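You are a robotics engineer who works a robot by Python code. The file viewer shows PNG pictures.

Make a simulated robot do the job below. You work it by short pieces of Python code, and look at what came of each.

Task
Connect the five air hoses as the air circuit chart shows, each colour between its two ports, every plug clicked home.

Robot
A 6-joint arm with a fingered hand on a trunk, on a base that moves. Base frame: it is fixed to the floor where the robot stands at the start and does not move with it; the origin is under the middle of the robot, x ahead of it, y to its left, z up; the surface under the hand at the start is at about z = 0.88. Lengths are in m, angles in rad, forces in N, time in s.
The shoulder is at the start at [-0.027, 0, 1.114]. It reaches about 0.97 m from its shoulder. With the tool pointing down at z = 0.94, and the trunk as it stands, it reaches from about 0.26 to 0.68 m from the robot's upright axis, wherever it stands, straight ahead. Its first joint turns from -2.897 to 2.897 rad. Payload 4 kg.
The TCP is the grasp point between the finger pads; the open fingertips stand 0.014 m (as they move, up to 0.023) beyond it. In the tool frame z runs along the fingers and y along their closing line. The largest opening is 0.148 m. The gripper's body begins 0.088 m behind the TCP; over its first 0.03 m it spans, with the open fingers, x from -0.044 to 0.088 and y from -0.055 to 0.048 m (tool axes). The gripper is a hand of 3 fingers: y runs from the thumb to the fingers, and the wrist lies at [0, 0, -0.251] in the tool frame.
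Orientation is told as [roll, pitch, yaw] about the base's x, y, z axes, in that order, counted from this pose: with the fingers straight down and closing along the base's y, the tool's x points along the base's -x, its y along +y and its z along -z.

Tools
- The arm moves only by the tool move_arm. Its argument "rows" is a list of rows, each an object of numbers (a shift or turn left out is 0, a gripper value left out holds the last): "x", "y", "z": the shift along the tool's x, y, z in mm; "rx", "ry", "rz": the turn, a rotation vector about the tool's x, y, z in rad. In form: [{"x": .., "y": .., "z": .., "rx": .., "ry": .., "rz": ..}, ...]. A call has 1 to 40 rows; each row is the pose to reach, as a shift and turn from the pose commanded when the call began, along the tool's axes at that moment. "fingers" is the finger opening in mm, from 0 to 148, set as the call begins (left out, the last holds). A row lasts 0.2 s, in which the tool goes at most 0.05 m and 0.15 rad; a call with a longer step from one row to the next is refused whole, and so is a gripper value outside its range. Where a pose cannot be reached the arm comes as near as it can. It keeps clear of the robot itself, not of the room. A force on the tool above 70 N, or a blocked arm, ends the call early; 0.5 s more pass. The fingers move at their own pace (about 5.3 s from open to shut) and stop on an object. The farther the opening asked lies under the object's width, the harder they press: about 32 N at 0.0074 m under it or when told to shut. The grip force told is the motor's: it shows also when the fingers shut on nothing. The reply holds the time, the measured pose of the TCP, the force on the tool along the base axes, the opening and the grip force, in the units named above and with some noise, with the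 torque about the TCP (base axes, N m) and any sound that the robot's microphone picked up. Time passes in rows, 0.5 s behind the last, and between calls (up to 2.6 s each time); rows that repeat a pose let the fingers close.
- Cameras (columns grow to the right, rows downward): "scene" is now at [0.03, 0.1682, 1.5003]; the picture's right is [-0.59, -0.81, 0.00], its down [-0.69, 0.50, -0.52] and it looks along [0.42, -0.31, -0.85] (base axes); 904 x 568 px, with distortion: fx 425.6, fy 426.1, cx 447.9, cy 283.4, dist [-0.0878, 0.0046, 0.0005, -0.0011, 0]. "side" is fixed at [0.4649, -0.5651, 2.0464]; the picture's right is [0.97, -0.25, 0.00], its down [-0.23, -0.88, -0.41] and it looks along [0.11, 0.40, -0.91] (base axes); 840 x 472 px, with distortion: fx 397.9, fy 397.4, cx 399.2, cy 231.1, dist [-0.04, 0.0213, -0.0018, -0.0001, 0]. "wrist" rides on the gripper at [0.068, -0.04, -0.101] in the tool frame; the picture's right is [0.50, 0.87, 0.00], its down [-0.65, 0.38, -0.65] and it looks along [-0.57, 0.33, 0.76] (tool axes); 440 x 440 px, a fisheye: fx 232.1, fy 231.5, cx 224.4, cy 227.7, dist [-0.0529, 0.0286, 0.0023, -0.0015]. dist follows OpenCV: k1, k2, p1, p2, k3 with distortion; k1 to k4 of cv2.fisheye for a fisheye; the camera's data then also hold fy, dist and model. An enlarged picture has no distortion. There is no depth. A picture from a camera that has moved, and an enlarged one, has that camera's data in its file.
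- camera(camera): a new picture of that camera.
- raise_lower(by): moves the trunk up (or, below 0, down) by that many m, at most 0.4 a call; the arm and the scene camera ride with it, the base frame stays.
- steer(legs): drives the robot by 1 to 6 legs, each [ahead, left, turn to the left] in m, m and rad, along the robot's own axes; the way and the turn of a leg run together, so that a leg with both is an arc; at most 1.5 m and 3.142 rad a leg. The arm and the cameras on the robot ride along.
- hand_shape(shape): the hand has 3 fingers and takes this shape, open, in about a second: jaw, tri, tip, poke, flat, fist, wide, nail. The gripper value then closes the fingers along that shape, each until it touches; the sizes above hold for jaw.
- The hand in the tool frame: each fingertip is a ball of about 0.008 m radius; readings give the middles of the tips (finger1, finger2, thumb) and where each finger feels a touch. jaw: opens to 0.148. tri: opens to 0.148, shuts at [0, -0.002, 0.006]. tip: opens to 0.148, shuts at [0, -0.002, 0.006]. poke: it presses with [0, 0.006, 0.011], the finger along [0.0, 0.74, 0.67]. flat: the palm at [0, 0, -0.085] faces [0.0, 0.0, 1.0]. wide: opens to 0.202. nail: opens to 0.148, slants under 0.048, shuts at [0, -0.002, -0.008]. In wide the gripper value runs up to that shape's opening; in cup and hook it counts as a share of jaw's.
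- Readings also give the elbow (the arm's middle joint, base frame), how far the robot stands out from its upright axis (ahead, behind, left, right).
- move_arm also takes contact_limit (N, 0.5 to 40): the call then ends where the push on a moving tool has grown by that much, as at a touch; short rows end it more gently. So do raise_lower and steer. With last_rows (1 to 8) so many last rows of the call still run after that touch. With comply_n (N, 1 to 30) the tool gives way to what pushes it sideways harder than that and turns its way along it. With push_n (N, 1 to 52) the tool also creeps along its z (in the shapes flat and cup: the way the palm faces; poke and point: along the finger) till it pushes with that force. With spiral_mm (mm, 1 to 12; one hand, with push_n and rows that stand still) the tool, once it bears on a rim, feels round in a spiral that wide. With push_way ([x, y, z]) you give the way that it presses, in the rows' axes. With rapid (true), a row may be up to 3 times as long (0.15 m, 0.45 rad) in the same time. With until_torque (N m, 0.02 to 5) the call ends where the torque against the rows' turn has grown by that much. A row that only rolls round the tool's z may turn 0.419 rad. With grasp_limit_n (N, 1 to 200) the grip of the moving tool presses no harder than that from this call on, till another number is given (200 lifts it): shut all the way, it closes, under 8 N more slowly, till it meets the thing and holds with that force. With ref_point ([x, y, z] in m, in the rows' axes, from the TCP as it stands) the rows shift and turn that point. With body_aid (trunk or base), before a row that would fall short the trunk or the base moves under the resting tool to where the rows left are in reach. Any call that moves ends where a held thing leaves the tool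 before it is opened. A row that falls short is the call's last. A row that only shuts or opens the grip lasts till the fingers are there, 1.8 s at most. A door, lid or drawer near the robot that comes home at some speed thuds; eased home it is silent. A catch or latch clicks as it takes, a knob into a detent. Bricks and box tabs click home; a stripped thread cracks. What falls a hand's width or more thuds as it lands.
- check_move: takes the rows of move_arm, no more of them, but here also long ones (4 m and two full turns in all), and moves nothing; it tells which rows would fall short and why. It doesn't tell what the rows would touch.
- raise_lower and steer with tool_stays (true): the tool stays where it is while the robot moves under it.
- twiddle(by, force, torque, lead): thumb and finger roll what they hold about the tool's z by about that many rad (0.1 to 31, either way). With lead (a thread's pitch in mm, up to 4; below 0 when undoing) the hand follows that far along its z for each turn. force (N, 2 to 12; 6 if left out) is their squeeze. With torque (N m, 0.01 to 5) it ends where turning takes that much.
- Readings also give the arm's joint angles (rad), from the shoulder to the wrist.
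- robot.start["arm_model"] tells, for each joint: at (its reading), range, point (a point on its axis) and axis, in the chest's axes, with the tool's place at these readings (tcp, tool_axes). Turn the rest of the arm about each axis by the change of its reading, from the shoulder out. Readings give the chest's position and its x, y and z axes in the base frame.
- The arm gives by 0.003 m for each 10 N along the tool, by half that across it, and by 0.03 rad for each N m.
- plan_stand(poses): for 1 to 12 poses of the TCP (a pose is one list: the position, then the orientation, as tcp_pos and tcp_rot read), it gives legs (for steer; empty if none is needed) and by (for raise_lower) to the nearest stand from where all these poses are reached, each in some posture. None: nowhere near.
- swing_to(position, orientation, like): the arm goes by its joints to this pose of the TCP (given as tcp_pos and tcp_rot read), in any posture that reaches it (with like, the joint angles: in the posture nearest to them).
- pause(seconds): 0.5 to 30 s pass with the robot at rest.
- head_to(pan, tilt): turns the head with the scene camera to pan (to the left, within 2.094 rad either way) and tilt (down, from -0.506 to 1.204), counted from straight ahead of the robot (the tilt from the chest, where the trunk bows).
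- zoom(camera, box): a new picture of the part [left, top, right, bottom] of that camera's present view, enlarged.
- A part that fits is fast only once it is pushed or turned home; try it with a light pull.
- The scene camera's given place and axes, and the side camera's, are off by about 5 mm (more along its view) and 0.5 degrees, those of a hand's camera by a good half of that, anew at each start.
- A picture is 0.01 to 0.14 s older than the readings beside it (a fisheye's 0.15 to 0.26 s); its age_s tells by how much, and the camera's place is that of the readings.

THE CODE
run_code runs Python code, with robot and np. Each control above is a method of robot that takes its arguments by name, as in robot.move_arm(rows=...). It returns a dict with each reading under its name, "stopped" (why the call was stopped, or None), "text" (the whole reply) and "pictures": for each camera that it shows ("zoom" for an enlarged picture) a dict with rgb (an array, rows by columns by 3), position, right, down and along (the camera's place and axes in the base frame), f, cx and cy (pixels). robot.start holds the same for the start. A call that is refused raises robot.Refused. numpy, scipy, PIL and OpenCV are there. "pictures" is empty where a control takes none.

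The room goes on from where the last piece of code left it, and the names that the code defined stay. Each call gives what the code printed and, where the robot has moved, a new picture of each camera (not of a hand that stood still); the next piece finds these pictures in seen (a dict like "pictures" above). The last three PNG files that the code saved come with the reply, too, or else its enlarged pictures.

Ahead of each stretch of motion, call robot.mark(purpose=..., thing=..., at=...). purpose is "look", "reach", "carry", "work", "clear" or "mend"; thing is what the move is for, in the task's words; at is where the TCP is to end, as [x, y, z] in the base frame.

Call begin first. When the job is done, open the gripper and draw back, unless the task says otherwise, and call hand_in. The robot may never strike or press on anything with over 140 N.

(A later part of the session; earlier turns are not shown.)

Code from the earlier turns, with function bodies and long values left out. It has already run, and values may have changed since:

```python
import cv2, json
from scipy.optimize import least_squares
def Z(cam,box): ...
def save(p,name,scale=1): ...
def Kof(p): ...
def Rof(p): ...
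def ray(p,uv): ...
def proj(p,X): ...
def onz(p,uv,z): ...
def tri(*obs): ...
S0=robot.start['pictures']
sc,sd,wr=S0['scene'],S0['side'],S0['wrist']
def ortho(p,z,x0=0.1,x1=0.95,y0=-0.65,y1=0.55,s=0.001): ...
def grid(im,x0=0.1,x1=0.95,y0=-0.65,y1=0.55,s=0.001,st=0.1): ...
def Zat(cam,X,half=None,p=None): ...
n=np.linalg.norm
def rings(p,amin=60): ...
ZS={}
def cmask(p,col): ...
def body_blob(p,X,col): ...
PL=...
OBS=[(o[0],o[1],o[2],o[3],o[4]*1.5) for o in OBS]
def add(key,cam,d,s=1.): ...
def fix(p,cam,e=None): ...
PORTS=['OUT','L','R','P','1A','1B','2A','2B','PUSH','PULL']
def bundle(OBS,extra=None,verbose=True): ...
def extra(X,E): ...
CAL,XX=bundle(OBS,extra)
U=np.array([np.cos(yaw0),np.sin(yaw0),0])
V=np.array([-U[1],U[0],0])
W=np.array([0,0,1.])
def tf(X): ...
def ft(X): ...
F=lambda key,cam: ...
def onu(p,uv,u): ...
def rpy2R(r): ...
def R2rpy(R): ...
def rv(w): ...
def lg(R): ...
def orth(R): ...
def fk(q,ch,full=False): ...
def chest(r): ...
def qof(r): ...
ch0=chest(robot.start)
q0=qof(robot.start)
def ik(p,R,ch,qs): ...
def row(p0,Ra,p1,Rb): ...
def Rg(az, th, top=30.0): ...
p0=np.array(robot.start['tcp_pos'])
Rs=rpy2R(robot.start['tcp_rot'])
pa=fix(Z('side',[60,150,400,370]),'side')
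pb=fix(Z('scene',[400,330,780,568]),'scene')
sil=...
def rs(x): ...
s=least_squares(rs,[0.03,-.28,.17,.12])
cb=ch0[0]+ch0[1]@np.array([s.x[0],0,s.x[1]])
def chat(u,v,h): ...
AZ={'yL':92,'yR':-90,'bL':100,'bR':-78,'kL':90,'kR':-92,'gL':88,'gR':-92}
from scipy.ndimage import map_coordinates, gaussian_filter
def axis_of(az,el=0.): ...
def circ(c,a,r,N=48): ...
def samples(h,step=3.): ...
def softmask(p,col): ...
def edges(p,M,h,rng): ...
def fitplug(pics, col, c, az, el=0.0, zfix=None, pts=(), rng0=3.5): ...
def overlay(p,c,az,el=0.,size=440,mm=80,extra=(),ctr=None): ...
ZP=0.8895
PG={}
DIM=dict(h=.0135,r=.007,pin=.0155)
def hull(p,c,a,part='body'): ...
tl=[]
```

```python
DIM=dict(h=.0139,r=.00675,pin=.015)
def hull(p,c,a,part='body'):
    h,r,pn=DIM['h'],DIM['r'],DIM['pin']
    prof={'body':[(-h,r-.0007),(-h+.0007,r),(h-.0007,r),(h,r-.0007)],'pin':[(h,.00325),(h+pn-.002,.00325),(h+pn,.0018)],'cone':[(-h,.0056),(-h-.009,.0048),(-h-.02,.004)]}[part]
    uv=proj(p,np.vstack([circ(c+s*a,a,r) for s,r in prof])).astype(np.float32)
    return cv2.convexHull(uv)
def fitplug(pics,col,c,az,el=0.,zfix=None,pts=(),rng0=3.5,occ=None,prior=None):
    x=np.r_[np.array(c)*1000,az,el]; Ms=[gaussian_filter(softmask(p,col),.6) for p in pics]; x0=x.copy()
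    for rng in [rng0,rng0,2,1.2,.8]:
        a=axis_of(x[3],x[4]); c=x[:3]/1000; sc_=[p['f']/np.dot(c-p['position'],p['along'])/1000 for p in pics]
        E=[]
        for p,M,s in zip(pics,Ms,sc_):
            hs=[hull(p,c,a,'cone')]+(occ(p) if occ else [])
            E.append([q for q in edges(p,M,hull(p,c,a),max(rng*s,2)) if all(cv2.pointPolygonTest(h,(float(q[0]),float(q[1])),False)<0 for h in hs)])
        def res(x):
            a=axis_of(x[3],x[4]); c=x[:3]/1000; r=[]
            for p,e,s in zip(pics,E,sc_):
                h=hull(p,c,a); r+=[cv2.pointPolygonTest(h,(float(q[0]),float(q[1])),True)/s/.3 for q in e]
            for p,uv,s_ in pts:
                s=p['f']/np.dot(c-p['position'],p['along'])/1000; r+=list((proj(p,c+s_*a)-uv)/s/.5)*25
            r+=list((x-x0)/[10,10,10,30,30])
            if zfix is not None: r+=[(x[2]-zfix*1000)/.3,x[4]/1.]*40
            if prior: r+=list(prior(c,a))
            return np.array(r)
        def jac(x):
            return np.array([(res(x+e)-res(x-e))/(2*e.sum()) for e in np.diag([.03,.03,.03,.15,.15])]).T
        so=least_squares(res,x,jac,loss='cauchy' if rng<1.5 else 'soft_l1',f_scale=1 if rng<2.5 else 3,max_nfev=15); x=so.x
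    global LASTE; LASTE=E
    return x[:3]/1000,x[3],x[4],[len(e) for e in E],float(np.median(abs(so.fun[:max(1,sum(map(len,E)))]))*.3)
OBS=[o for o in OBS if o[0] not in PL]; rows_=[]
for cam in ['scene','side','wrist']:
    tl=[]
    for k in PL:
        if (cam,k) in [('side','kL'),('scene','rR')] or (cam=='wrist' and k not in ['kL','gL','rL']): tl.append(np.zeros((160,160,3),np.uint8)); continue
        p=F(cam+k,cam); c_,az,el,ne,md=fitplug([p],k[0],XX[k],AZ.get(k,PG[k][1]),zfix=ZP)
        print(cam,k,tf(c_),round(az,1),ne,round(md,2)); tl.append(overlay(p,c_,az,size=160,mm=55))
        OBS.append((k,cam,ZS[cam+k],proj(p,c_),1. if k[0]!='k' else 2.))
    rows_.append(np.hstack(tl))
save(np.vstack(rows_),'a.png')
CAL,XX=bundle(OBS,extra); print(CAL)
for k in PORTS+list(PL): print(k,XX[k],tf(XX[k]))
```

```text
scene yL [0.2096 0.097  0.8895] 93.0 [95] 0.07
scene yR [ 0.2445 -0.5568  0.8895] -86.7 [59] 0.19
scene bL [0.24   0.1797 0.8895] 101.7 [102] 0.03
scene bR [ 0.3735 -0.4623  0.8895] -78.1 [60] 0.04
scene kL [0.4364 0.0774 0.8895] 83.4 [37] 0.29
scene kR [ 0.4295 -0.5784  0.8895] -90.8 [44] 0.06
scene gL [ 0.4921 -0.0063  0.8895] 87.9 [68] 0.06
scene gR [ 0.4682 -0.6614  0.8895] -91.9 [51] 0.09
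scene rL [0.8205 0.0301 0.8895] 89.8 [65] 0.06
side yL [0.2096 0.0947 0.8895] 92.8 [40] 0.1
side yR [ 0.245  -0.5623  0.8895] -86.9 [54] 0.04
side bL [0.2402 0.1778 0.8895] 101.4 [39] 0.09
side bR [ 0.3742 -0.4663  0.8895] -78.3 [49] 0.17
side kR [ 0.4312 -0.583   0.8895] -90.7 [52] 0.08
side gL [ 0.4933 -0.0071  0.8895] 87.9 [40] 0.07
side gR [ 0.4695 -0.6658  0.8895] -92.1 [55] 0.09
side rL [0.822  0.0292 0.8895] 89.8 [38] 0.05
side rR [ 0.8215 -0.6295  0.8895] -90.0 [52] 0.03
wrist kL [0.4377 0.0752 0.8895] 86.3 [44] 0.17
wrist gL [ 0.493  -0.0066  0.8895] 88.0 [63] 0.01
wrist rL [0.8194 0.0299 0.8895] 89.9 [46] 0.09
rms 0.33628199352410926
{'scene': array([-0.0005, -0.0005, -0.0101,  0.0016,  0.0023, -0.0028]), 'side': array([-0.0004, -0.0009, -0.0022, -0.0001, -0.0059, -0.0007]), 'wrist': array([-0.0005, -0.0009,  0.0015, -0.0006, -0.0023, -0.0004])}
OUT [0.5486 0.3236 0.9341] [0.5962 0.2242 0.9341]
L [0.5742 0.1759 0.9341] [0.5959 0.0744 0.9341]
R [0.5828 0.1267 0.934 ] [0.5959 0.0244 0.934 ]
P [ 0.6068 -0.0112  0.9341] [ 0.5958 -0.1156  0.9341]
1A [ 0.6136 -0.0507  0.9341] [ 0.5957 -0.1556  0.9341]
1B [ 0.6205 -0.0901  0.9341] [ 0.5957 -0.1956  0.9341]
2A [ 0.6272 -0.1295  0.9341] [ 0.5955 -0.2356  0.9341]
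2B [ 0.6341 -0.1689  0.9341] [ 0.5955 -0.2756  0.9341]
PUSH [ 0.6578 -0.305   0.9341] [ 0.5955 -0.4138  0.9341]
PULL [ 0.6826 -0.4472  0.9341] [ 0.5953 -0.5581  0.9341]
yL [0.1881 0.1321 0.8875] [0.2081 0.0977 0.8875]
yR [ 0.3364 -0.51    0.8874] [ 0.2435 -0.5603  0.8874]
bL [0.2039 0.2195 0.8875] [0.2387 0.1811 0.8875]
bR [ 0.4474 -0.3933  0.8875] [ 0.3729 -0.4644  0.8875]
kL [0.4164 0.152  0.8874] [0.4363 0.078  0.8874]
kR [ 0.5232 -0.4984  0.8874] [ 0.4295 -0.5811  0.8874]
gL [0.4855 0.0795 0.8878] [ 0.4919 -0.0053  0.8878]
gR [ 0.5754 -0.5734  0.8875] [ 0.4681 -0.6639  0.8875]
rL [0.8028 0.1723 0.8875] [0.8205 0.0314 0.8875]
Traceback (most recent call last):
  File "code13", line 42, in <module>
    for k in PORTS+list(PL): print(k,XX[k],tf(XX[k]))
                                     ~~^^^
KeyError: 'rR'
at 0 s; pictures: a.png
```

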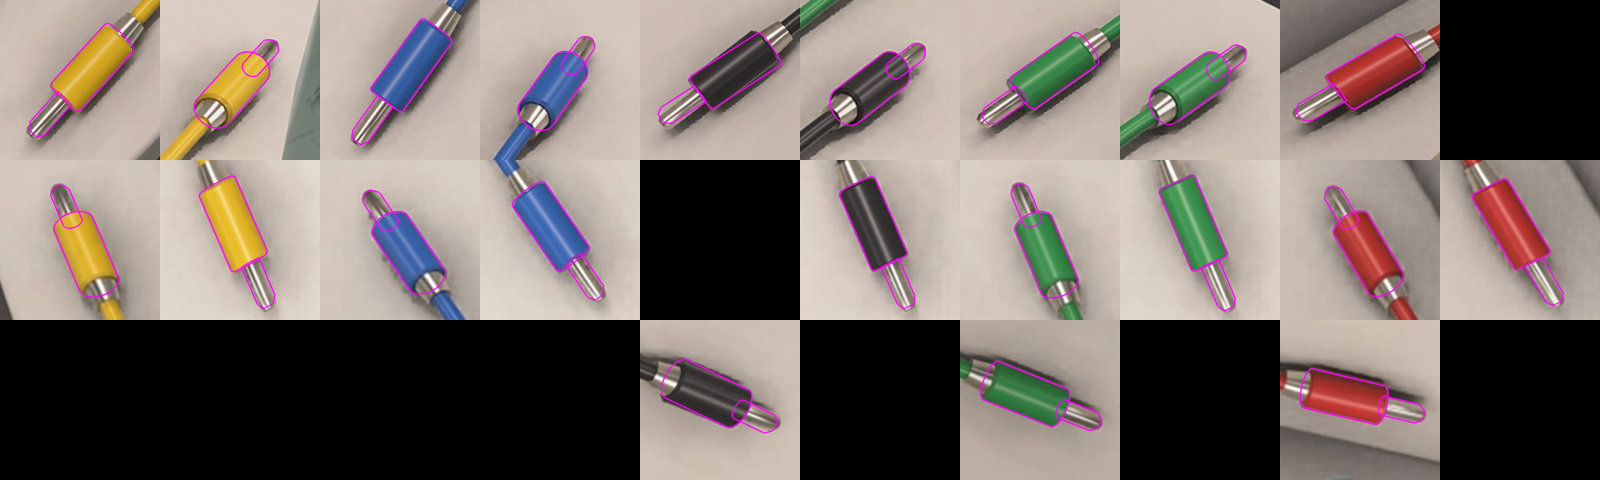

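```python
ZP=0.8875
AZ.update(yL=93,yR=-86.8,bL=101.6,bR=-78.2,kL=88,kR=-90.7,gL=87.9,gR=-92,rL=89.8,rR=-90)
XX['rR']=fitplug([F('siderR','side')],'r',PG['rR'][0],-90,zfix=ZP)[0]
PORT={k:XX[k].copy() for k in PORTS}
TH=55.
TOPD=np.array([np.cos(np.pi/6),np.sin(np.pi/6),0])
def pinch(r=0.017): return -TOPD*r/2+np.array([0,0,.006])
def grasp_pose(c,az,th=TH,back=.008,r=.017,dz=.0015):
    R=Rg(az,th); return np.array(c)-back*axis_of(az)+dz*W-R@pinch(r),R
class St: pass
st=St(); st.P=p0.copy(); st.R=Rs.copy(); st.last=robot.start
def meas(r=None):
    r=r or st.last; return np.array(r['tcp_pos']),rpy2R(r['tcp_rot'])
def brief(r):
    p,R=meas(r); print('t',r['t'],'stop',r['stopped'],'tcp(uvz)',tf(p),'err mm',(tf(p-st.P)*1000).round(1),'rot',tf(lg(R@st.R.T)).round(3),'F',tf(r['contact_force']).round(1),'w',r['width'],'g',r['gripper_force'],'q',qof(r).round(2))
    for k in r:
        if k not in ('stopped','text','t','tcp_pos','tcp_rot','contact_force','wrist_torque','width','gripper_force','shape','joint angles','elbow','trunk travel left (down, up)','robot x, y, heading','stands out','chest position','chest axes','head pan, tilt','pictures'): print('   ',k,r[k])
    print('   ',[l for l in r['text'].split('\n') if l.split(':')[0] not in r])
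def rows_of(poses): return [row(st.P,st.R,p,R) for p,R in poses]
def go(poses,quiet=False,**kw):
    r=None
    for i in range(0,len(poses),40):
        ps=poses[i:i+40]; r=robot.move_arm(rows=rows_of(ps),**kw); st.last=r
        if r['stopped']: st.P,st.R=meas(r); break
        st.P,st.R=np.array(ps[-1][0]),ps[-1][1]
    if not quiet or r['stopped']: brief(r)
    return r
def retime(dense,vmax=.035,wmax=.13,nmin=1,ramp=2):
    d=np.array([max(n(b[0]-a[0])/vmax,n(lg(a[1].T@b[1]))/wmax) for a,b in zip(dense[:-1],dense[1:])]); L=np.r_[0,np.cumsum(d)]
    N=max(nmin,1)
    while True:
        w=np.array([min(1,(i+1)/(ramp+1),(N-i)/(ramp+1)) for i in range(N)])
        if w.sum()>=L[-1]: break
        N+=1
    out=[]
    for s in np.cumsum(w)/w.sum()*L[-1]:
        x=np.interp(s,L,np.arange(len(L))); i=min(int(x),len(dense)-2); f=x-i; a,b=dense[i],dense[i+1]
        out.append((a[0]+f*(b[0]-a[0]),a[1]@rv(f*lg(a[1].T@b[1]))))
    out[-1]=dense[-1]; return out
pg,Rgl=grasp_pose(XX['gL'],AZ['gL']); ppre=pg+.035*W
qe,e=ik(ppre,Rgl,ch0,[.2,.8,1.6,-2.18,-1.28,1.63]); print(qe,e)
dense=[];q=q0.copy();QQ=[]
for s in np.linspace(0,1,81):
    pt=p0+(ppre-p0)*np.array([s,s,s**1.6])+U*.07*np.sin(np.pi*s)
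    qw=q0[3:]+(qe[3:]-q0[3:])*np.array([s**1.5,s,s**1.2])
    so=least_squares(lambda x:fk(np.r_[x,qw],ch0)[0]-pt,q[:3]); q=np.r_[so.x,qw]; dense.append((pt,fk(q,ch0)[1])); QQ.append(q)
dense[0]=(p0,Rs); dense[-1]=(ppre,Rgl)
path1=retime(dense); print(len(path1))
for i in range(0,81,8): print(tf(dense[i][0]),tf(dense[i][1][:,2]).round(2),QQ[i].round(2))
print(robot.check_move(rows=rows_of(path1))['text'])
```

```text
[ 0.2388  0.7378  1.5943 -2.2043 -1.3248  1.6745] 1.7812949230403574e-10
24
[ 0.406  -0.1096  1.1999] [ 0.  0. -1.] [ 0.1   0.03  1.59  0.01  1.38 -1.67]
[ 0.4362 -0.1     1.1932] [ 0.2  -0.09 -0.98] [ 0.02 -0.04  1.71 -0.06  1.11 -1.46]
[ 0.4643 -0.0903  1.1797] [ 0.37 -0.18 -0.91] [-0.05 -0.08  1.84 -0.18  0.84 -1.19]
[ 0.4883 -0.0807  1.1613] [ 0.52 -0.21 -0.83] [-0.1  -0.09  1.97 -0.35  0.57 -0.88]
[ 0.5068 -0.0711  1.1387] [ 0.64 -0.19 -0.74] [-0.11 -0.07  2.09 -0.55  0.3  -0.56]
[ 0.5188 -0.0615  1.1124] [ 0.73 -0.1  -0.68] [-0.06 -0.03  2.18 -0.77  0.03 -0.21]
[ 0.5239 -0.0518  1.0828] [ 0.77  0.06 -0.64] [ 0.02  0.04  2.23 -1.02 -0.24  0.14]
[ 0.5226 -0.0422  1.05  ] [ 0.74  0.25 -0.63] [ 0.13  0.15  2.21 -1.29 -0.51  0.51]
[ 0.5156 -0.0326  1.0143] [ 0.62  0.49 -0.62] [ 0.22  0.31  2.11 -1.57 -0.78  0.89]
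[ 0.5047 -0.023   0.9758] [ 0.39  0.71 -0.59] [ 0.27  0.51  1.91 -1.88 -1.05  1.28]
[ 0.4916 -0.0133  0.9347] [ 0.03  0.82 -0.57] [ 0.24  0.74  1.59 -2.2  -1.32  1.67]
every row is in reach
fingertips at the last pose, as now bent (base frame): [[0.481, 0.122, 0.998], [0.561, 0.062, 0.897], [0.42, 0.042, 0.897]]
at 0 s; pictures: scene, wrist, side
```

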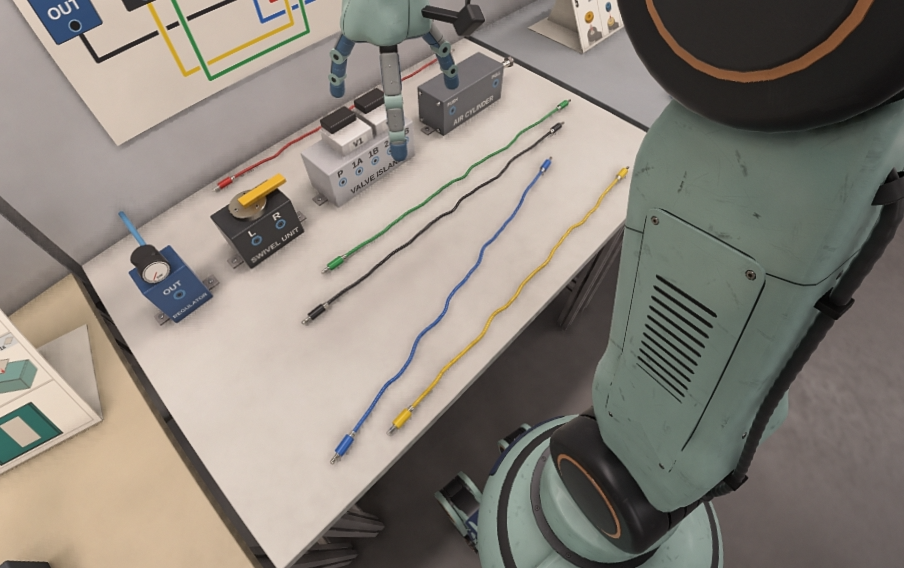

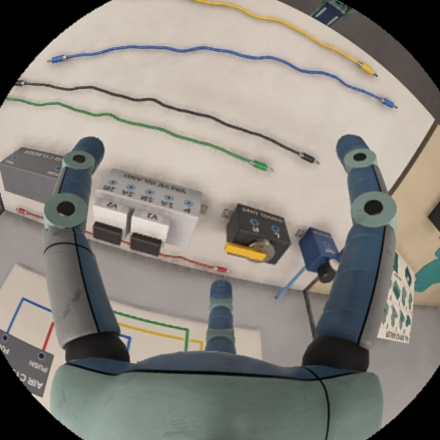

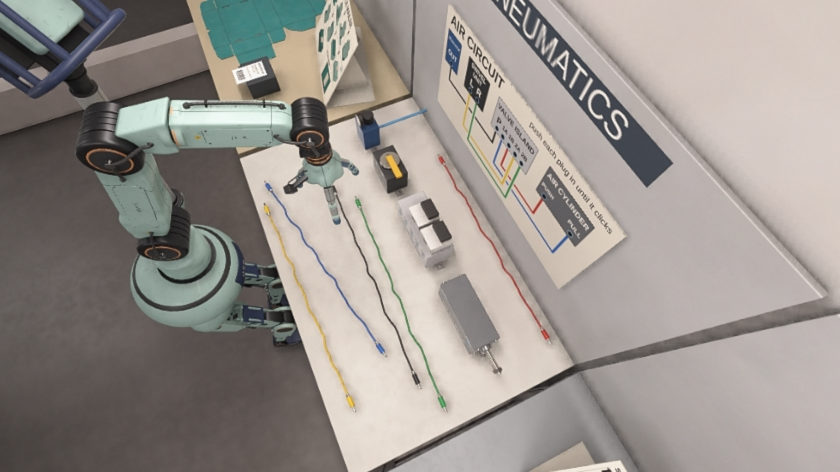

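```python
L3=lambda p:[float(round(x,4)) for x in p]
robot.mark(purpose='reach',thing='green hose, left plug',at=L3(pg))
path1=retime(dense,wmax=.115)
r=go(path1,fingers=28); print(r['text'])
```

```text
t 6.0 stop None tcp(uvz) [ 0.4924 -0.0157  0.9341] err mm [ 0.8 -2.3 -0.6] rot [-0.003  0.    -0.   ] F [-1.1 -0.1 -0.3] w 0.028 g 0.1 q [ 0.24  0.74  1.58 -2.21 -1.33  1.68]
    fingertips [[0.0186, 0.0112, 0.0063], [-0.0196, 0.0117, 0.0058], [0.0, -0.0221, 0.0054]]
    joints allow a turn about the tool's z of [1.222, -4.538]
    []
t: 6.0
tcp_pos: [0.4877, 0.0694, 0.9341]
tcp_rot: [0.617, 0.787, -0.648]
contact_force: [-1.1, -0.3, -0.3]
wrist_torque: [0.0, -0.01, -0.02]
width: 0.028
gripper_force: 0.1
shape: jaw
fingertips: [[0.0186, 0.0112, 0.0063], [-0.0196, 0.0117, 0.0058], [0.0, -0.0221, 0.0054]]
joint angles: [0.241, 0.742, 0.0, 1.581, -2.21, -1.33, 1.682]
elbow: [0.2751, -0.0673, 1.3217]
joints allow a turn about the tool's z of: [1.222, -4.538]
trunk travel left (down, up): [-0.265, 0.052]
robot x, y, heading: [-0.0011, 0.003, -0.0]
stands out: [0.575, 0.285, 0.351, 0.26]
chest position: [-0.0561, -0.0002, 1.1194]
chest axes: [[0.9898, 0.0, -0.1421], [0.0, 1.0, -0.0001], [0.1421, 0.0001, 0.9898]]
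head pan, tilt: [-0.634, 1.021]
at 6 s; pictures: scene, wrist, side
```

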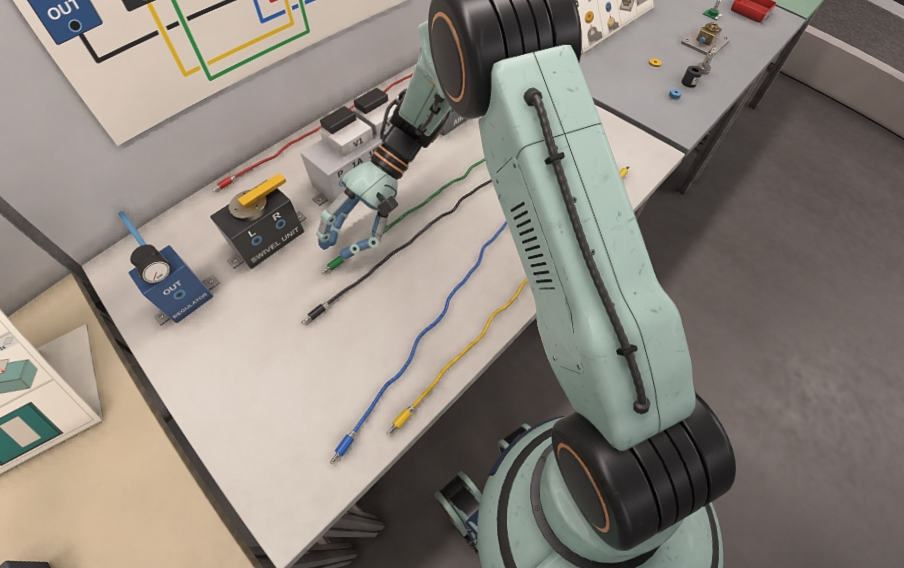

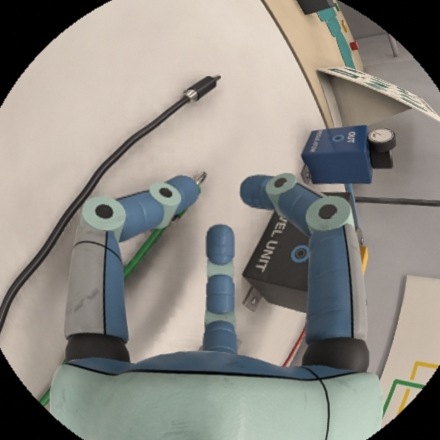

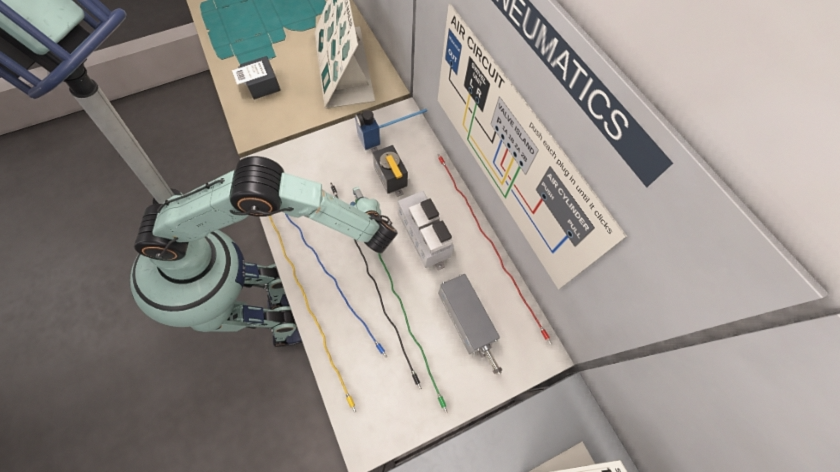

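```python
def shot(cam,X,half=None):
    p=Zat(cam,X,half=half,p=seen[cam] if False else None); return p
pm,Rm=meas()
s1=shot('scene',pm-0.03*Rm[:,2]); save(s1,'a.png')
rw=robot.camera(camera='wrist'); print(rw.keys()); w1=rw['pictures']['wrist']
w2=Z('wrist',[130,110,320,300]); save(np.hstack([cv2.resize(np.asarray(w1['rgb']),None,fx=2,fy=2,interpolation=cv2.INTER_CUBIC),cv2.resize(np.asarray(w2['rgb']),None,fx=2,fy=2,interpolation=cv2.INTER_CUBIC)]),'b.png')
d1=shot('side',pm); save(d1,'c.png')
for p in [S0['wrist']]: print(Rs.T@(p['position']-p0),Rs.T@Rof(p))
for p in [seen['wrist'],w1,w2]: print(p['position'],Rm.T@(p['position']-pm),st.R.T@(p['position']-st.P),(Rm.T@Rof(p)).ravel())
print(s1['position'],seen['scene']['position'],S0['scene']['position'],s1['along'],S0['scene']['along'])
```

```text
dict_keys(['stopped', 'text', 'taken', 'pictures'])
[ 0.0681 -0.0407 -0.1022] [[ 0.5011 -0.6549 -0.5656]
 [ 0.8654  0.3778  0.3291]
 [-0.0019 -0.6545  0.7561]]
[0.4277 0.0017 1.0269] [ 0.0706 -0.0385 -0.1016] [ 0.0689 -0.0385 -0.103 ] [ 0.5009 -0.6539 -0.5669  0.8655  0.38    0.3264  0.002  -0.6542  0.7564]
[0.4277 0.0017 1.0269] [ 0.0706 -0.0385 -0.1016] [ 0.0689 -0.0385 -0.103 ] [ 0.5009 -0.6539 -0.5669  0.8655  0.38    0.3264  0.002  -0.6542  0.7564]
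[0.4277 0.0017 1.0269] [ 0.0706 -0.0385 -0.1016] [ 0.0689 -0.0385 -0.103 ] [ 0.5009 -0.6539 -0.5669  0.8655  0.38    0.3264  0.002  -0.6542  0.7564]
[0.0299 0.1683 1.5003] [0.0299 0.1683 1.5003] [0.03   0.1682 1.5003] [ 0.4213 -0.309  -0.8527] [ 0.4213 -0.3089 -0.8527]
at 6 s; pictures: a.png, b.png, c.png
```

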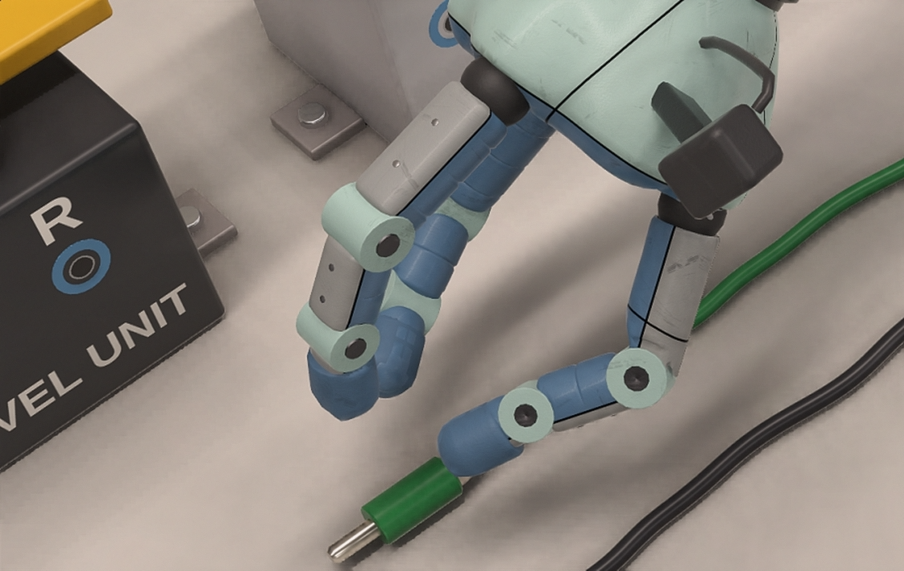

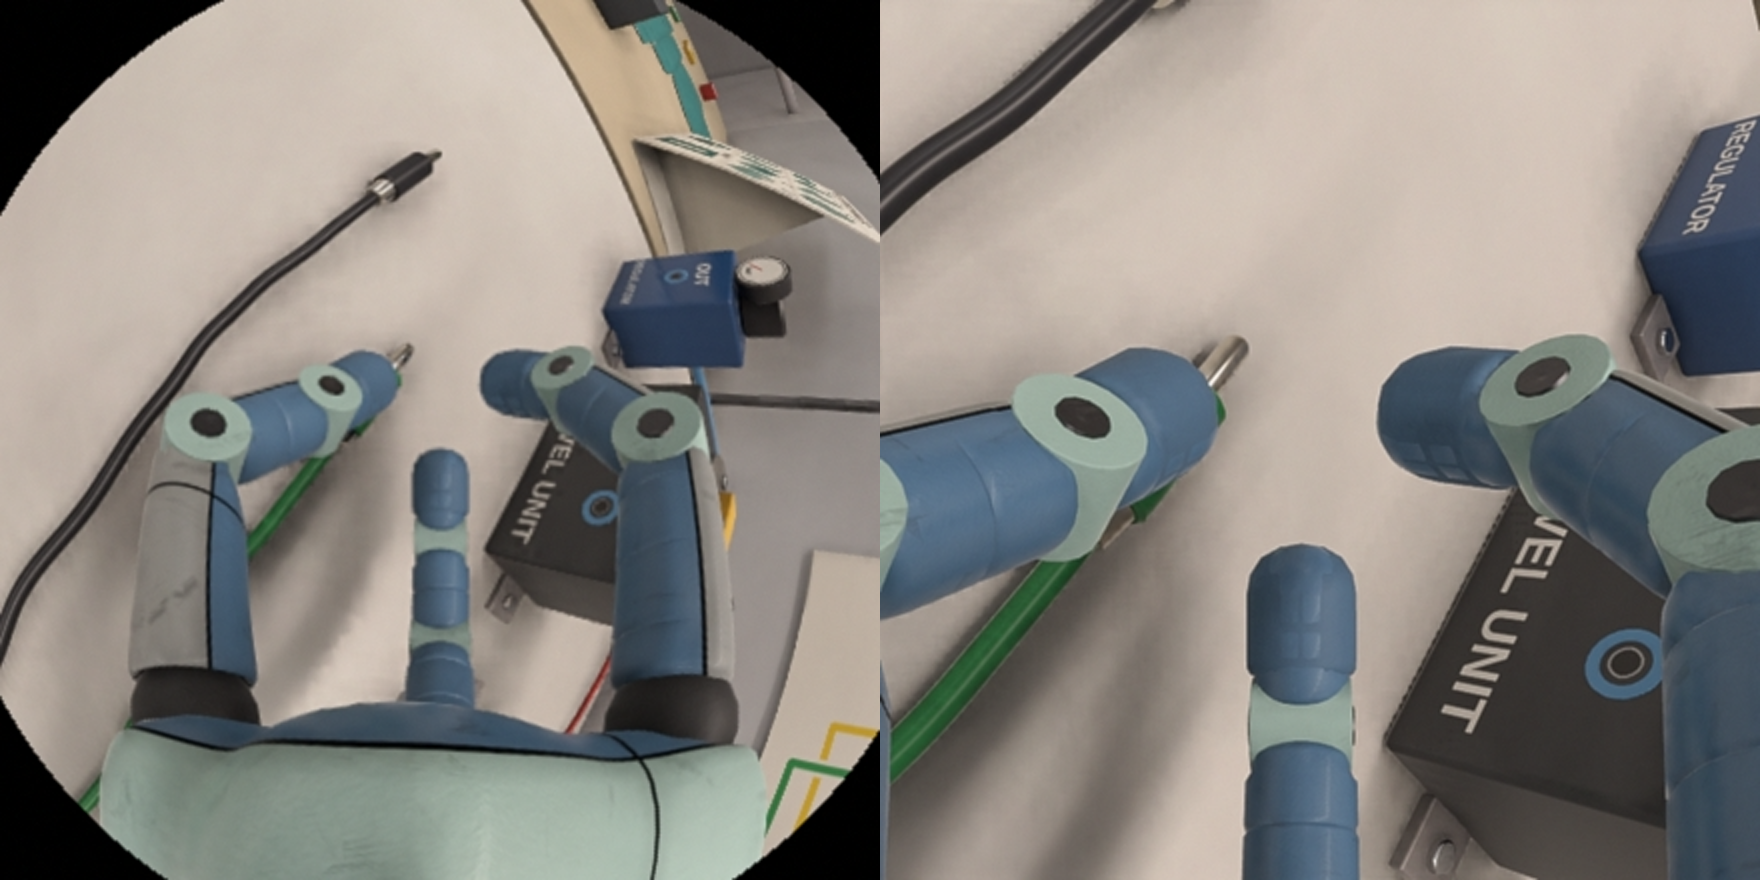

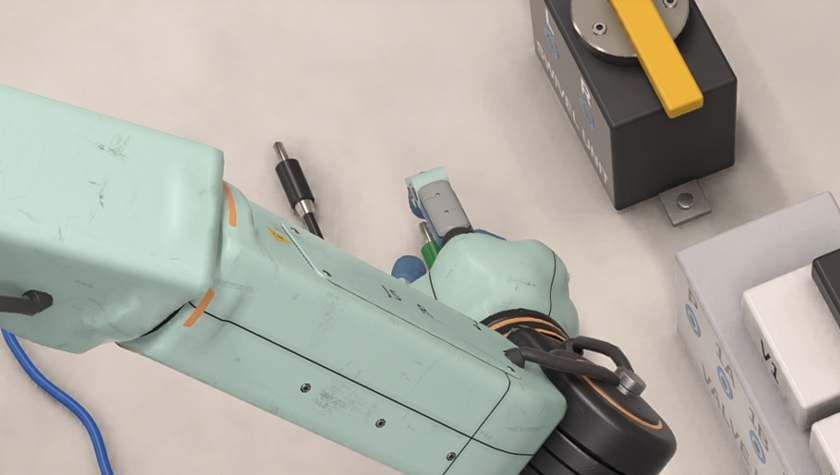

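```python
CAMP=np.array([0.0685,-0.0396,-0.1012]); CAMR=orth(np.array([[0.5,-0.654,-0.5667],[0.866,0.378,0.3272],[0,-0.6543,0.7562]]))
def wfix(p,P=None,R=None):
    P=st.P if P is None else P; R=st.R if R is None else R
    q=dict(p); q['position']=P+R@CAMP; q['right'],q['down'],q['along']=(R@CAMR).T; return q
W1,W2,S1=fix(wfix(w1),'wrist'),fix(wfix(w2),'wrist'),fix(s1,'scene')
for nm,o in dict(tPIP=[(S1,(636,378)),(W1,(103.8,211))],tDIP=[(S1,(525,415)),(W2,(101.3,208.3))],fPIP=[(S1,(387,245)),(W1,(327.3,211.3))],fDIP=[(S1,(355,348)),(W2,(330.8,188.3))]).items():
    X,e=tri(*o); T=st.R.T@(X-st.P); d=np.array([0,-1,0.]) if nm[0]=='t' else TOPD
    print(nm,T,'radial',T@d,'lat',T@np.cross([0,0,1],d),e,tf(X))
def draw_tips(p,P=None,R=None,scale=1,r=None):
    P=st.P if P is None else P; R=st.R if R is None else R
    im=cv2.resize(np.asarray(p['rgb']).astype(np.uint8),None,fx=scale,fy=scale,interpolation=cv2.INTER_CUBIC)
    for t in (r or st.last)['fingertips']:
        X=P+R@np.array(t); d=X-p['position']; d/=n(d); uv=(proj(p,circ(X,d,.008))+.5)*scale-.5
        cv2.polylines(im,[np.round(uv*16).astype(np.int32)],True,(255,255,0),1,cv2.LINE_AA,4)
    return im
save(draw_tips(S1),'a.png'); im=draw_tips(W2,scale=2)
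for part in ['body','pin']: cv2.polylines(im,[np.round(hull(W2,XX['gL'],axis_of(AZ['gL']),part)*2).astype(np.int32)],True,(255,0,255),1)
cv2.drawMarker(im,tuple(int(x) for x in proj(W2,PORT['R'])*2),(255,255,0)); save(im,'b.png')
print(rings(w2),proj(W2,PORT['R']))
```

```text
tPIP [ 0.0139 -0.0539 -0.0454] radial 0.05389177517104711 lat 0.013921349470798632 [1.535258564789253e-05, 1.5352585647762095e-05] [ 0.4363 -0.057   0.9485]
tDIP [ 0.011  -0.0351 -0.0174] radial 0.0351245792754071 lat 0.010994273712815673 [0.000931360134151423, 0.0009313601341514082] [ 0.455  -0.0309  0.9381]
fPIP [ 0.0473  0.0149 -0.0413] radial 0.0483813275532262 lat -0.010753744968013396 [0.002471029615576966, 0.0024710296155771127] [ 0.4806 -0.019   0.998 ]
fDIP [ 0.0367  0.0089 -0.011 ] radial 0.03619388671465144 lat -0.010643912042806146 [0.001976269371834406, 0.0019762693718344327] [ 0.4814 -0.0012  0.9707]
[(array([372.39, 331.53]), array([32.7, 40.1])), (array([217.79, 314.27]), array([37.9, 84.7]))] [378.1914 345.3987]
at 6 s; pictures: a.png, b.png
```

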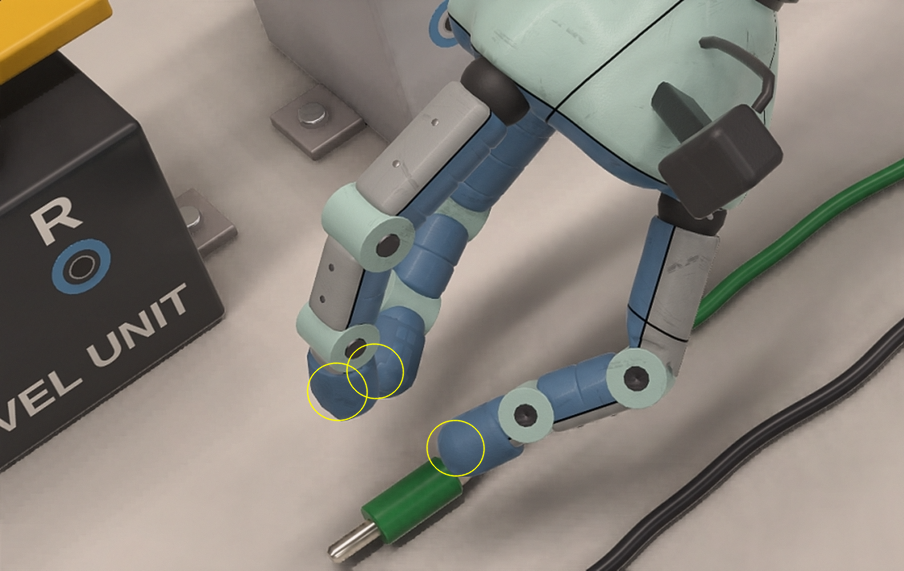

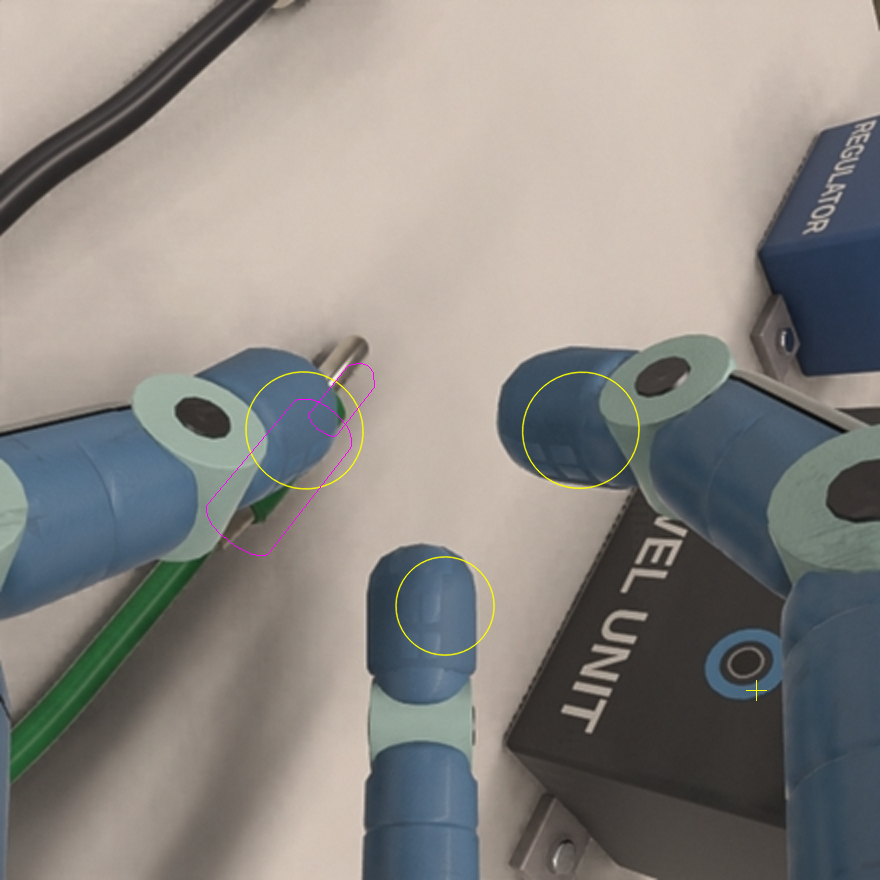

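```python
HP={0:(p0.copy(),Rs.copy()),1:(st.P.copy(),st.R.copy())}
HP[0]=((p0+S0['wrist']['position']-Rs@CAMP)/2,Rs)
# observations: name, cam, pic, uv, sigma, hand pose id
OB=[(o[0],o[1],o[2],o[3],o[4],0) for o in OBS]
wo=Z('wrist',[295,100,385,190]); wk=Z('wrist',[160,45,245,130]); wR=Z('wrist',[240,215,340,315])
print(rings(wo),rings(wR),rings(s1))
OB+=[('R','wrist',w2,np.array([372.39,331.53]),1.,1)]
OB+=[('OUT','wrist',wo,rings(wo)[0][0],.8,1)] if rings(wo) else []
c_,az,el,ne,md=fitplug([fix(wfix(wk),'wrist')],'k',XX['kL'],88,zfix=ZP); print(tf(c_),az,ne,md)
t1=overlay(fix(wfix(wk),'wrist'),c_,az)
save(np.hstack([t1,wo['rgb'],wR['rgb']]),'a.png')
wt=Z('wrist',[165,160,280,275]); save(wt,'b.png',2)
save(np.hstack([cv2.resize(np.asarray(S0['wrist']['rgb'])[120:240,30:130],None,fx=6,fy=6,interpolation=cv2.INTER_CUBIC),cv2.resize(np.asarray(S0['wrist']['rgb'])[250:370,180:260],None,fx=6,fy=6,interpolation=cv2.INTER_CUBIC),cv2.resize(np.asarray(S0['wrist']['rgb'])[120:240,320:410],None,fx=6,fy=6,interpolation=cv2.INTER_CUBIC)]),'c.png')
```

```text
[(array([168.71, 237.16]), array([22.1, 52.5]))] [(array([233.8 , 157.87]), array([63.2, 75.9]))] [(array([ 80.67, 266.12]), array([45.9, 64.1]))]
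[0.4339 0.0775 0.8875] 89.43323337783302 [91] 0.3323690448342556
at 6 s; pictures: a.png, b.png, c.png
```

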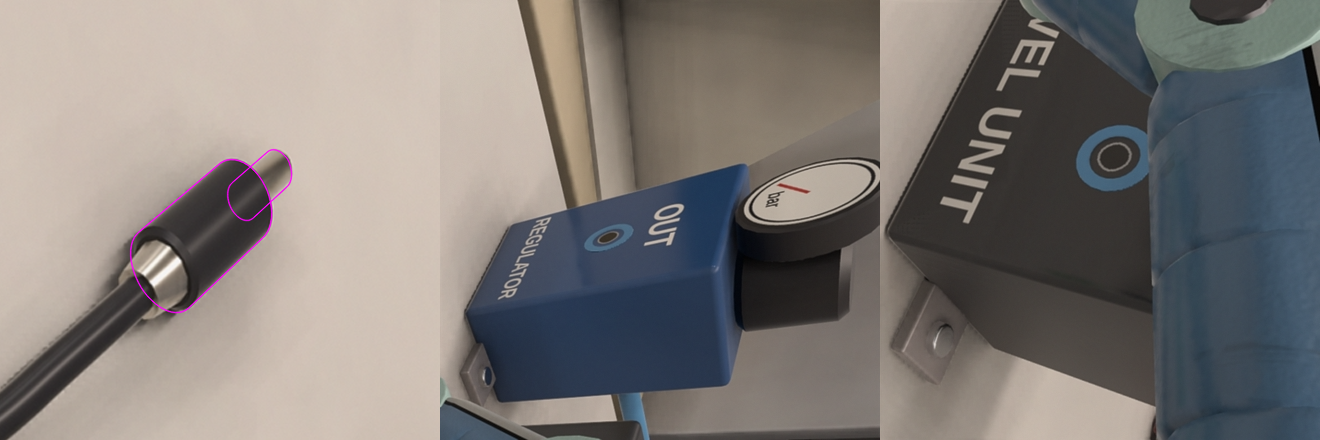

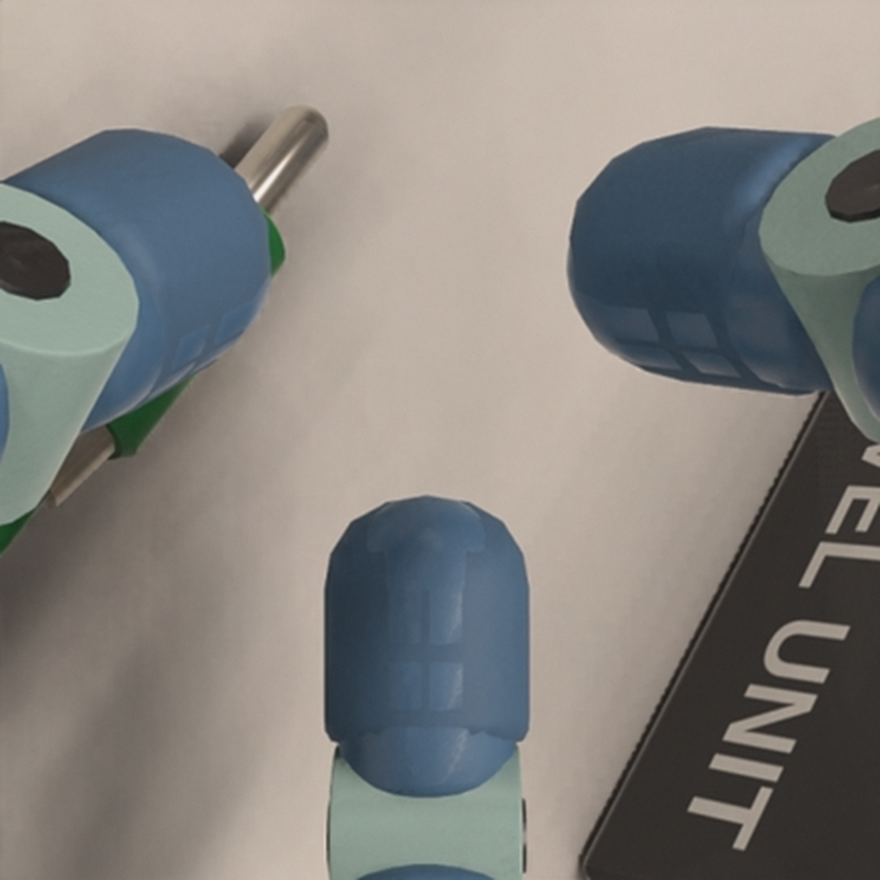

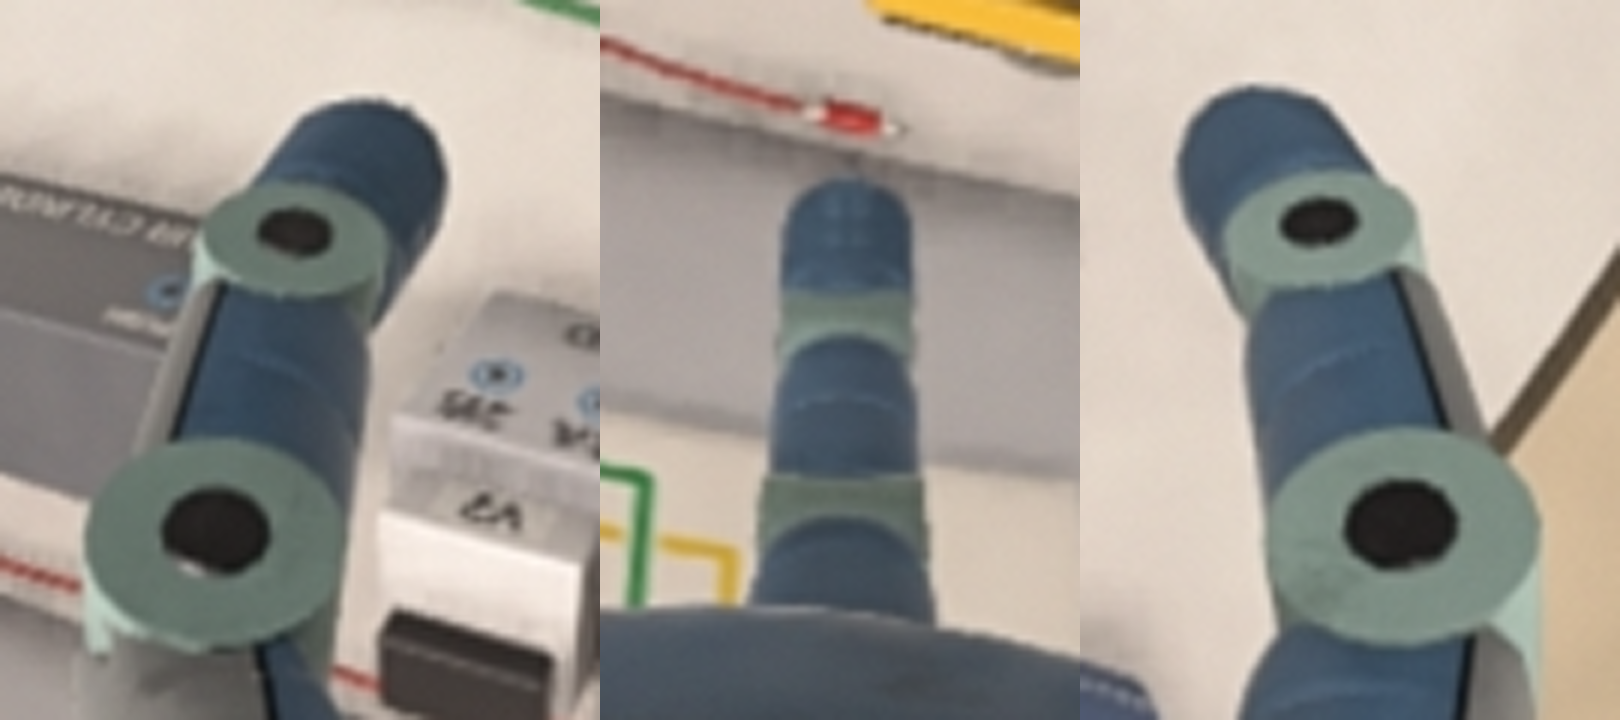

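```python
OB=[o for o in OB if not (o[0]=='R' and o[5]==1)]
OB+=[('R','wrist',wR,np.array([233.8,157.3]),1.5,1),('kL','wrist',wk,proj(fix(wfix(wk),'wrist'),c_),4.,1),('t3','wrist',wR,np.array([61.,341.]),3.,1),('t1','wrist',wo,np.array([49.,376.]),3.,1),('R','scene',s1,np.array([80.67,266.12]),.6,1)]
def tipsr(r): return [r*TOPD+[0,0,.006],r*TOPD*[-1,1,1]+[0,0,.006],np.array([0,-r,.006])]
T0=tipsr(.082);T1=tipsr(.022); h2=lambda x,y:np.array([(x+.5)/2-.5,(y+.5)/2-.5])
TOB=[(T1[0],'wrist',wt,h2(689,252),2.,1),(T1[1],'wrist',wt,h2(426.5,595),2.,1),(T1[2],'wrist',wt,h2(150,248),2.,1),
     (T0[0],'wrist',wr,(349.6,147.9),.9,0),(T0[1],'wrist',wr,(220.8,290.3),.7,0),(T0[2],'wrist',wr,(89.9,150.3),.9,0),
     (T1[0],'scene',s1,(342,388),2.,1),(T1[1],'scene',s1,(388,368),2.,1),(T1[2],'scene',s1,(469,445),2.,1),
     (T0[0],'scene',ZS['sc_valve'],(618,213),4.,0),(T0[2],'scene',ZS['sc_cyl'],(344.5,231),3.,0),(T0[1],'side',ZS['sd_sw'],(313,349),2.,0),(T1[2],'side',d1,(408,272),2.,1)]
def bundle2(OB,TOB,verbose=True,ex=None):
    names=sorted({o[0] for o in OB}); names=[k for k in names if sum(o[0]==k for o in OB)>1]; ob=[o for o in OB if o[0] in names]
    cams=['scene','side','wrist']; sg={'scene':[.004,.004,.008,.006,.006,.006],'side':[.004,.004,.008,.006,.006,.006],'wrist':[.0025,.0025,.004,.004,.004,.004]}
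    ids=sorted(HP); nh=len(ids)
    def res(x):
        E=dict(zip(cams,x[:18].reshape(3,6))); H=x[18:18+6*nh].reshape(-1,6); X=dict(zip(names,x[18+6*nh:].reshape(-1,3))); r=[]; cache={}
        hp={i:(HP[i][0]+h[:3],rv(h[3:])@HP[i][1]) for i,h in zip(ids,H)}
        def cp(p,c,i):
            if id(p) not in cache: cache[id(p)]=fix(wfix(p,*hp[i]) if c=='wrist' else p,c,E[c])
            return cache[id(p)]
        for k,c,p,uv,s,i in ob: r+=list((proj(cp(p,c,i),X[k])-uv)/s)
        for T,c,p,uv,s,i in TOB: r+=list((proj(cp(p,c,i),hp[i][0]+hp[i][1]@T)-uv)/s)
        for c in cams: r+=list(E[c]/sg[c])
        r+=list((H/[.0007,.0007,.0007,.003,.003,.003]).ravel())
        zz=np.array([X[k][2] for k in PL if k in X]); r+=list((zz-zz.mean())/.0003)
        r+=list(extra(X,E))
        if ex: r+=list(ex(X,E))
        return np.array(r)
    X0=np.array([XX[k] for k in names])
    s=least_squares(res,np.r_[np.concatenate([CAL[c] for c in cams]),np.zeros(6*nh),X0.ravel()],loss='soft_l1',x_scale=1e-3,max_nfev=40); r=res(s.x)
    if verbose:
        al=ob+TOB; print('rms',np.sqrt(np.mean(r[:2*len(al)]**2)),'hand',s.x[18:18+6*nh].reshape(-1,6))
        for i,o in enumerate(al):
            if n(r[2*i:2*i+2])>1.7: print('  out',o[0],o[1],o[5],r[2*i:2*i+2]*o[4])
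    return dict(zip(cams,s.x[:18].reshape(3,6))),dict(zip(names,s.x[18+6*nh:].reshape(-1,3)))
CAL,X2=bundle2(OB,TOB); XX.update(X2); print(CAL)
for k in PORTS+list(PL): print(k,XX[k],tf(XX[k]))
W1,W2,S1=fix(wfix(w1),'wrist'),fix(wfix(w2),'wrist'),fix(s1,'scene')
for nm,o in dict(tPIP=[(S1,(636,378)),(W1,(103.8,211))],tDIP=[(S1,(525,415)),(W2,(101.3,208.3))],fPIP=[(S1,(387,245)),(W1,(327.3,211.3))],fDIP=[(S1,(355,348)),(W2,(330.8,188.3))]).items():
    X,e=tri(*o); T=st.R.T@(X-st.P); d=np.array([0,-1,0.]) if nm[0]=='t' else TOPD
    print(nm,T,'radial',T@d,'lat',T@np.cross([0,0,1],d),e,tf(X))
print([tf(st.P+st.R@t) for t in T1])
save(draw_tips(S1),'a.png'); im=draw_tips(W2,scale=2)
for part in ['body','pin']: cv2.polylines(im,[np.round(hull(W2,XX['gL'],axis_of(AZ['gL']),part)*2).astype(np.int32)],True,(255,0,255),1)
cv2.drawMarker(im,tuple(int(x) for x in proj(W2,XX['R'])*2),(255,255,0)); save(im,'b.png')
```

```text
rms 0.799459139250702 hand [[ 0.0003 -0.     -0.0004 -0.0017 -0.0009  0.0009]
 [-0.0002 -0.0001  0.0003 -0.0004 -0.0014 -0.0036]]
  out gL scene 0 [-2.0125  0.6669]
  out R wrist 1 [2.2742 1.805 ]
  out [0.0191 0.011  0.006 ] wrist 1 [-7.8742  0.2114]
  out [-0.0191  0.011   0.006 ] wrist 1 [-1.6334 -8.8301]
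  out [ 0.    -0.022  0.006] wrist 1 [6.0963 2.3228]
  out [-0.071  0.041  0.006] wrist 0 [ 0.1475 -1.6705]
  out [0.0191 0.011  0.006 ] scene 1 [ 7.3113 -2.325 ]
  out [ 0.    -0.022  0.006] scene 1 [-4.4385 -0.9852]
{'scene': array([-0.0018, -0.    , -0.0125,  0.0004,  0.0008, -0.0048]), 'side': array([-0.0015, -0.0027, -0.0011,  0.0014, -0.0063, -0.0028]), 'wrist': array([ 0.0027,  0.0013,  0.0008, -0.0004,  0.0011,  0.0008])}
OUT [0.5475 0.3274 0.9352] [0.5958 0.2282 0.9352]
L [0.5733 0.1798 0.9352] [0.5957 0.0784 0.9352]
R [0.5819 0.1306 0.9352] [0.5957 0.0284 0.9352]
P [ 0.6061 -0.0073  0.9353] [ 0.5958 -0.1116  0.9353]
1A [ 0.613  -0.0467  0.9353] [ 0.5958 -0.1516  0.9353]
1B [ 0.6199 -0.0861  0.9353] [ 0.5958 -0.1916  0.9353]
2A [ 0.6268 -0.1254  0.9353] [ 0.5958 -0.2315  0.9353]
2B [ 0.6337 -0.1648  0.9352] [ 0.5958 -0.2715  0.9352]
PUSH [ 0.6577 -0.3008  0.9352] [ 0.596  -0.4096  0.9352]
PULL [ 0.6826 -0.4428  0.9352] [ 0.5962 -0.5538  0.9352]
yL [0.1873 0.135  0.8886] [0.2078 0.1008 0.8886]
yR [ 0.337  -0.5065  0.8885] [ 0.2447 -0.5569  0.8885]
bL [0.2029 0.2226 0.8885] [0.2382 0.1843 0.8885]
bR [ 0.4476 -0.3896  0.8885] [ 0.3738 -0.4609  0.8885]
kL [0.4159 0.1554 0.8884] [0.4364 0.0815 0.8884]
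kR [ 0.5236 -0.4944  0.8885] [ 0.4306 -0.5772  0.8885]
gL [0.4848 0.0833 0.8888] [ 0.4919 -0.0015  0.8888]
gR [ 0.5759 -0.5692  0.8885] [ 0.4693 -0.6599  0.8885]
rL [0.8019 0.1767 0.8885] [0.8203 0.0359 0.8885]
rR [ 0.9158 -0.477   0.8875] [ 0.8199 -0.6276  0.8875]
tPIP [ 0.0088 -0.0519 -0.0414] radial 0.05186126906752901 lat 0.008755549493129193 [8.76237436328272e-05, 8.762374363276729e-05] [ 0.4407 -0.0559  0.9434]
tDIP [ 0.0076 -0.0322 -0.0135] radial 0.03215537749162852 lat 0.007610738432997273 [8.476075417461972e-05, 8.476075417481119e-05] [ 0.4594 -0.0287  0.9347]
fPIP [ 0.0474  0.0184 -0.04  ] radial 0.05028260037584197 lat -0.00776750214107757 [0.0001855072227561094, 0.00018550722275609434] [ 0.4837 -0.0169  0.9988]
fDIP [ 0.0362  0.0125 -0.0088] radial 0.037661066438826545 lat -0.007256953362498386 [3.562327212980261e-05, 3.562327212956146e-05] [0.4849 0.0013 0.9706]
[array([0.4923, 0.0042, 0.9493]), array([ 0.5106, -0.0154,  0.9222]), array([ 0.4725, -0.014 ,  0.9222])]
at 6 s; pictures: a.png, b.png
```

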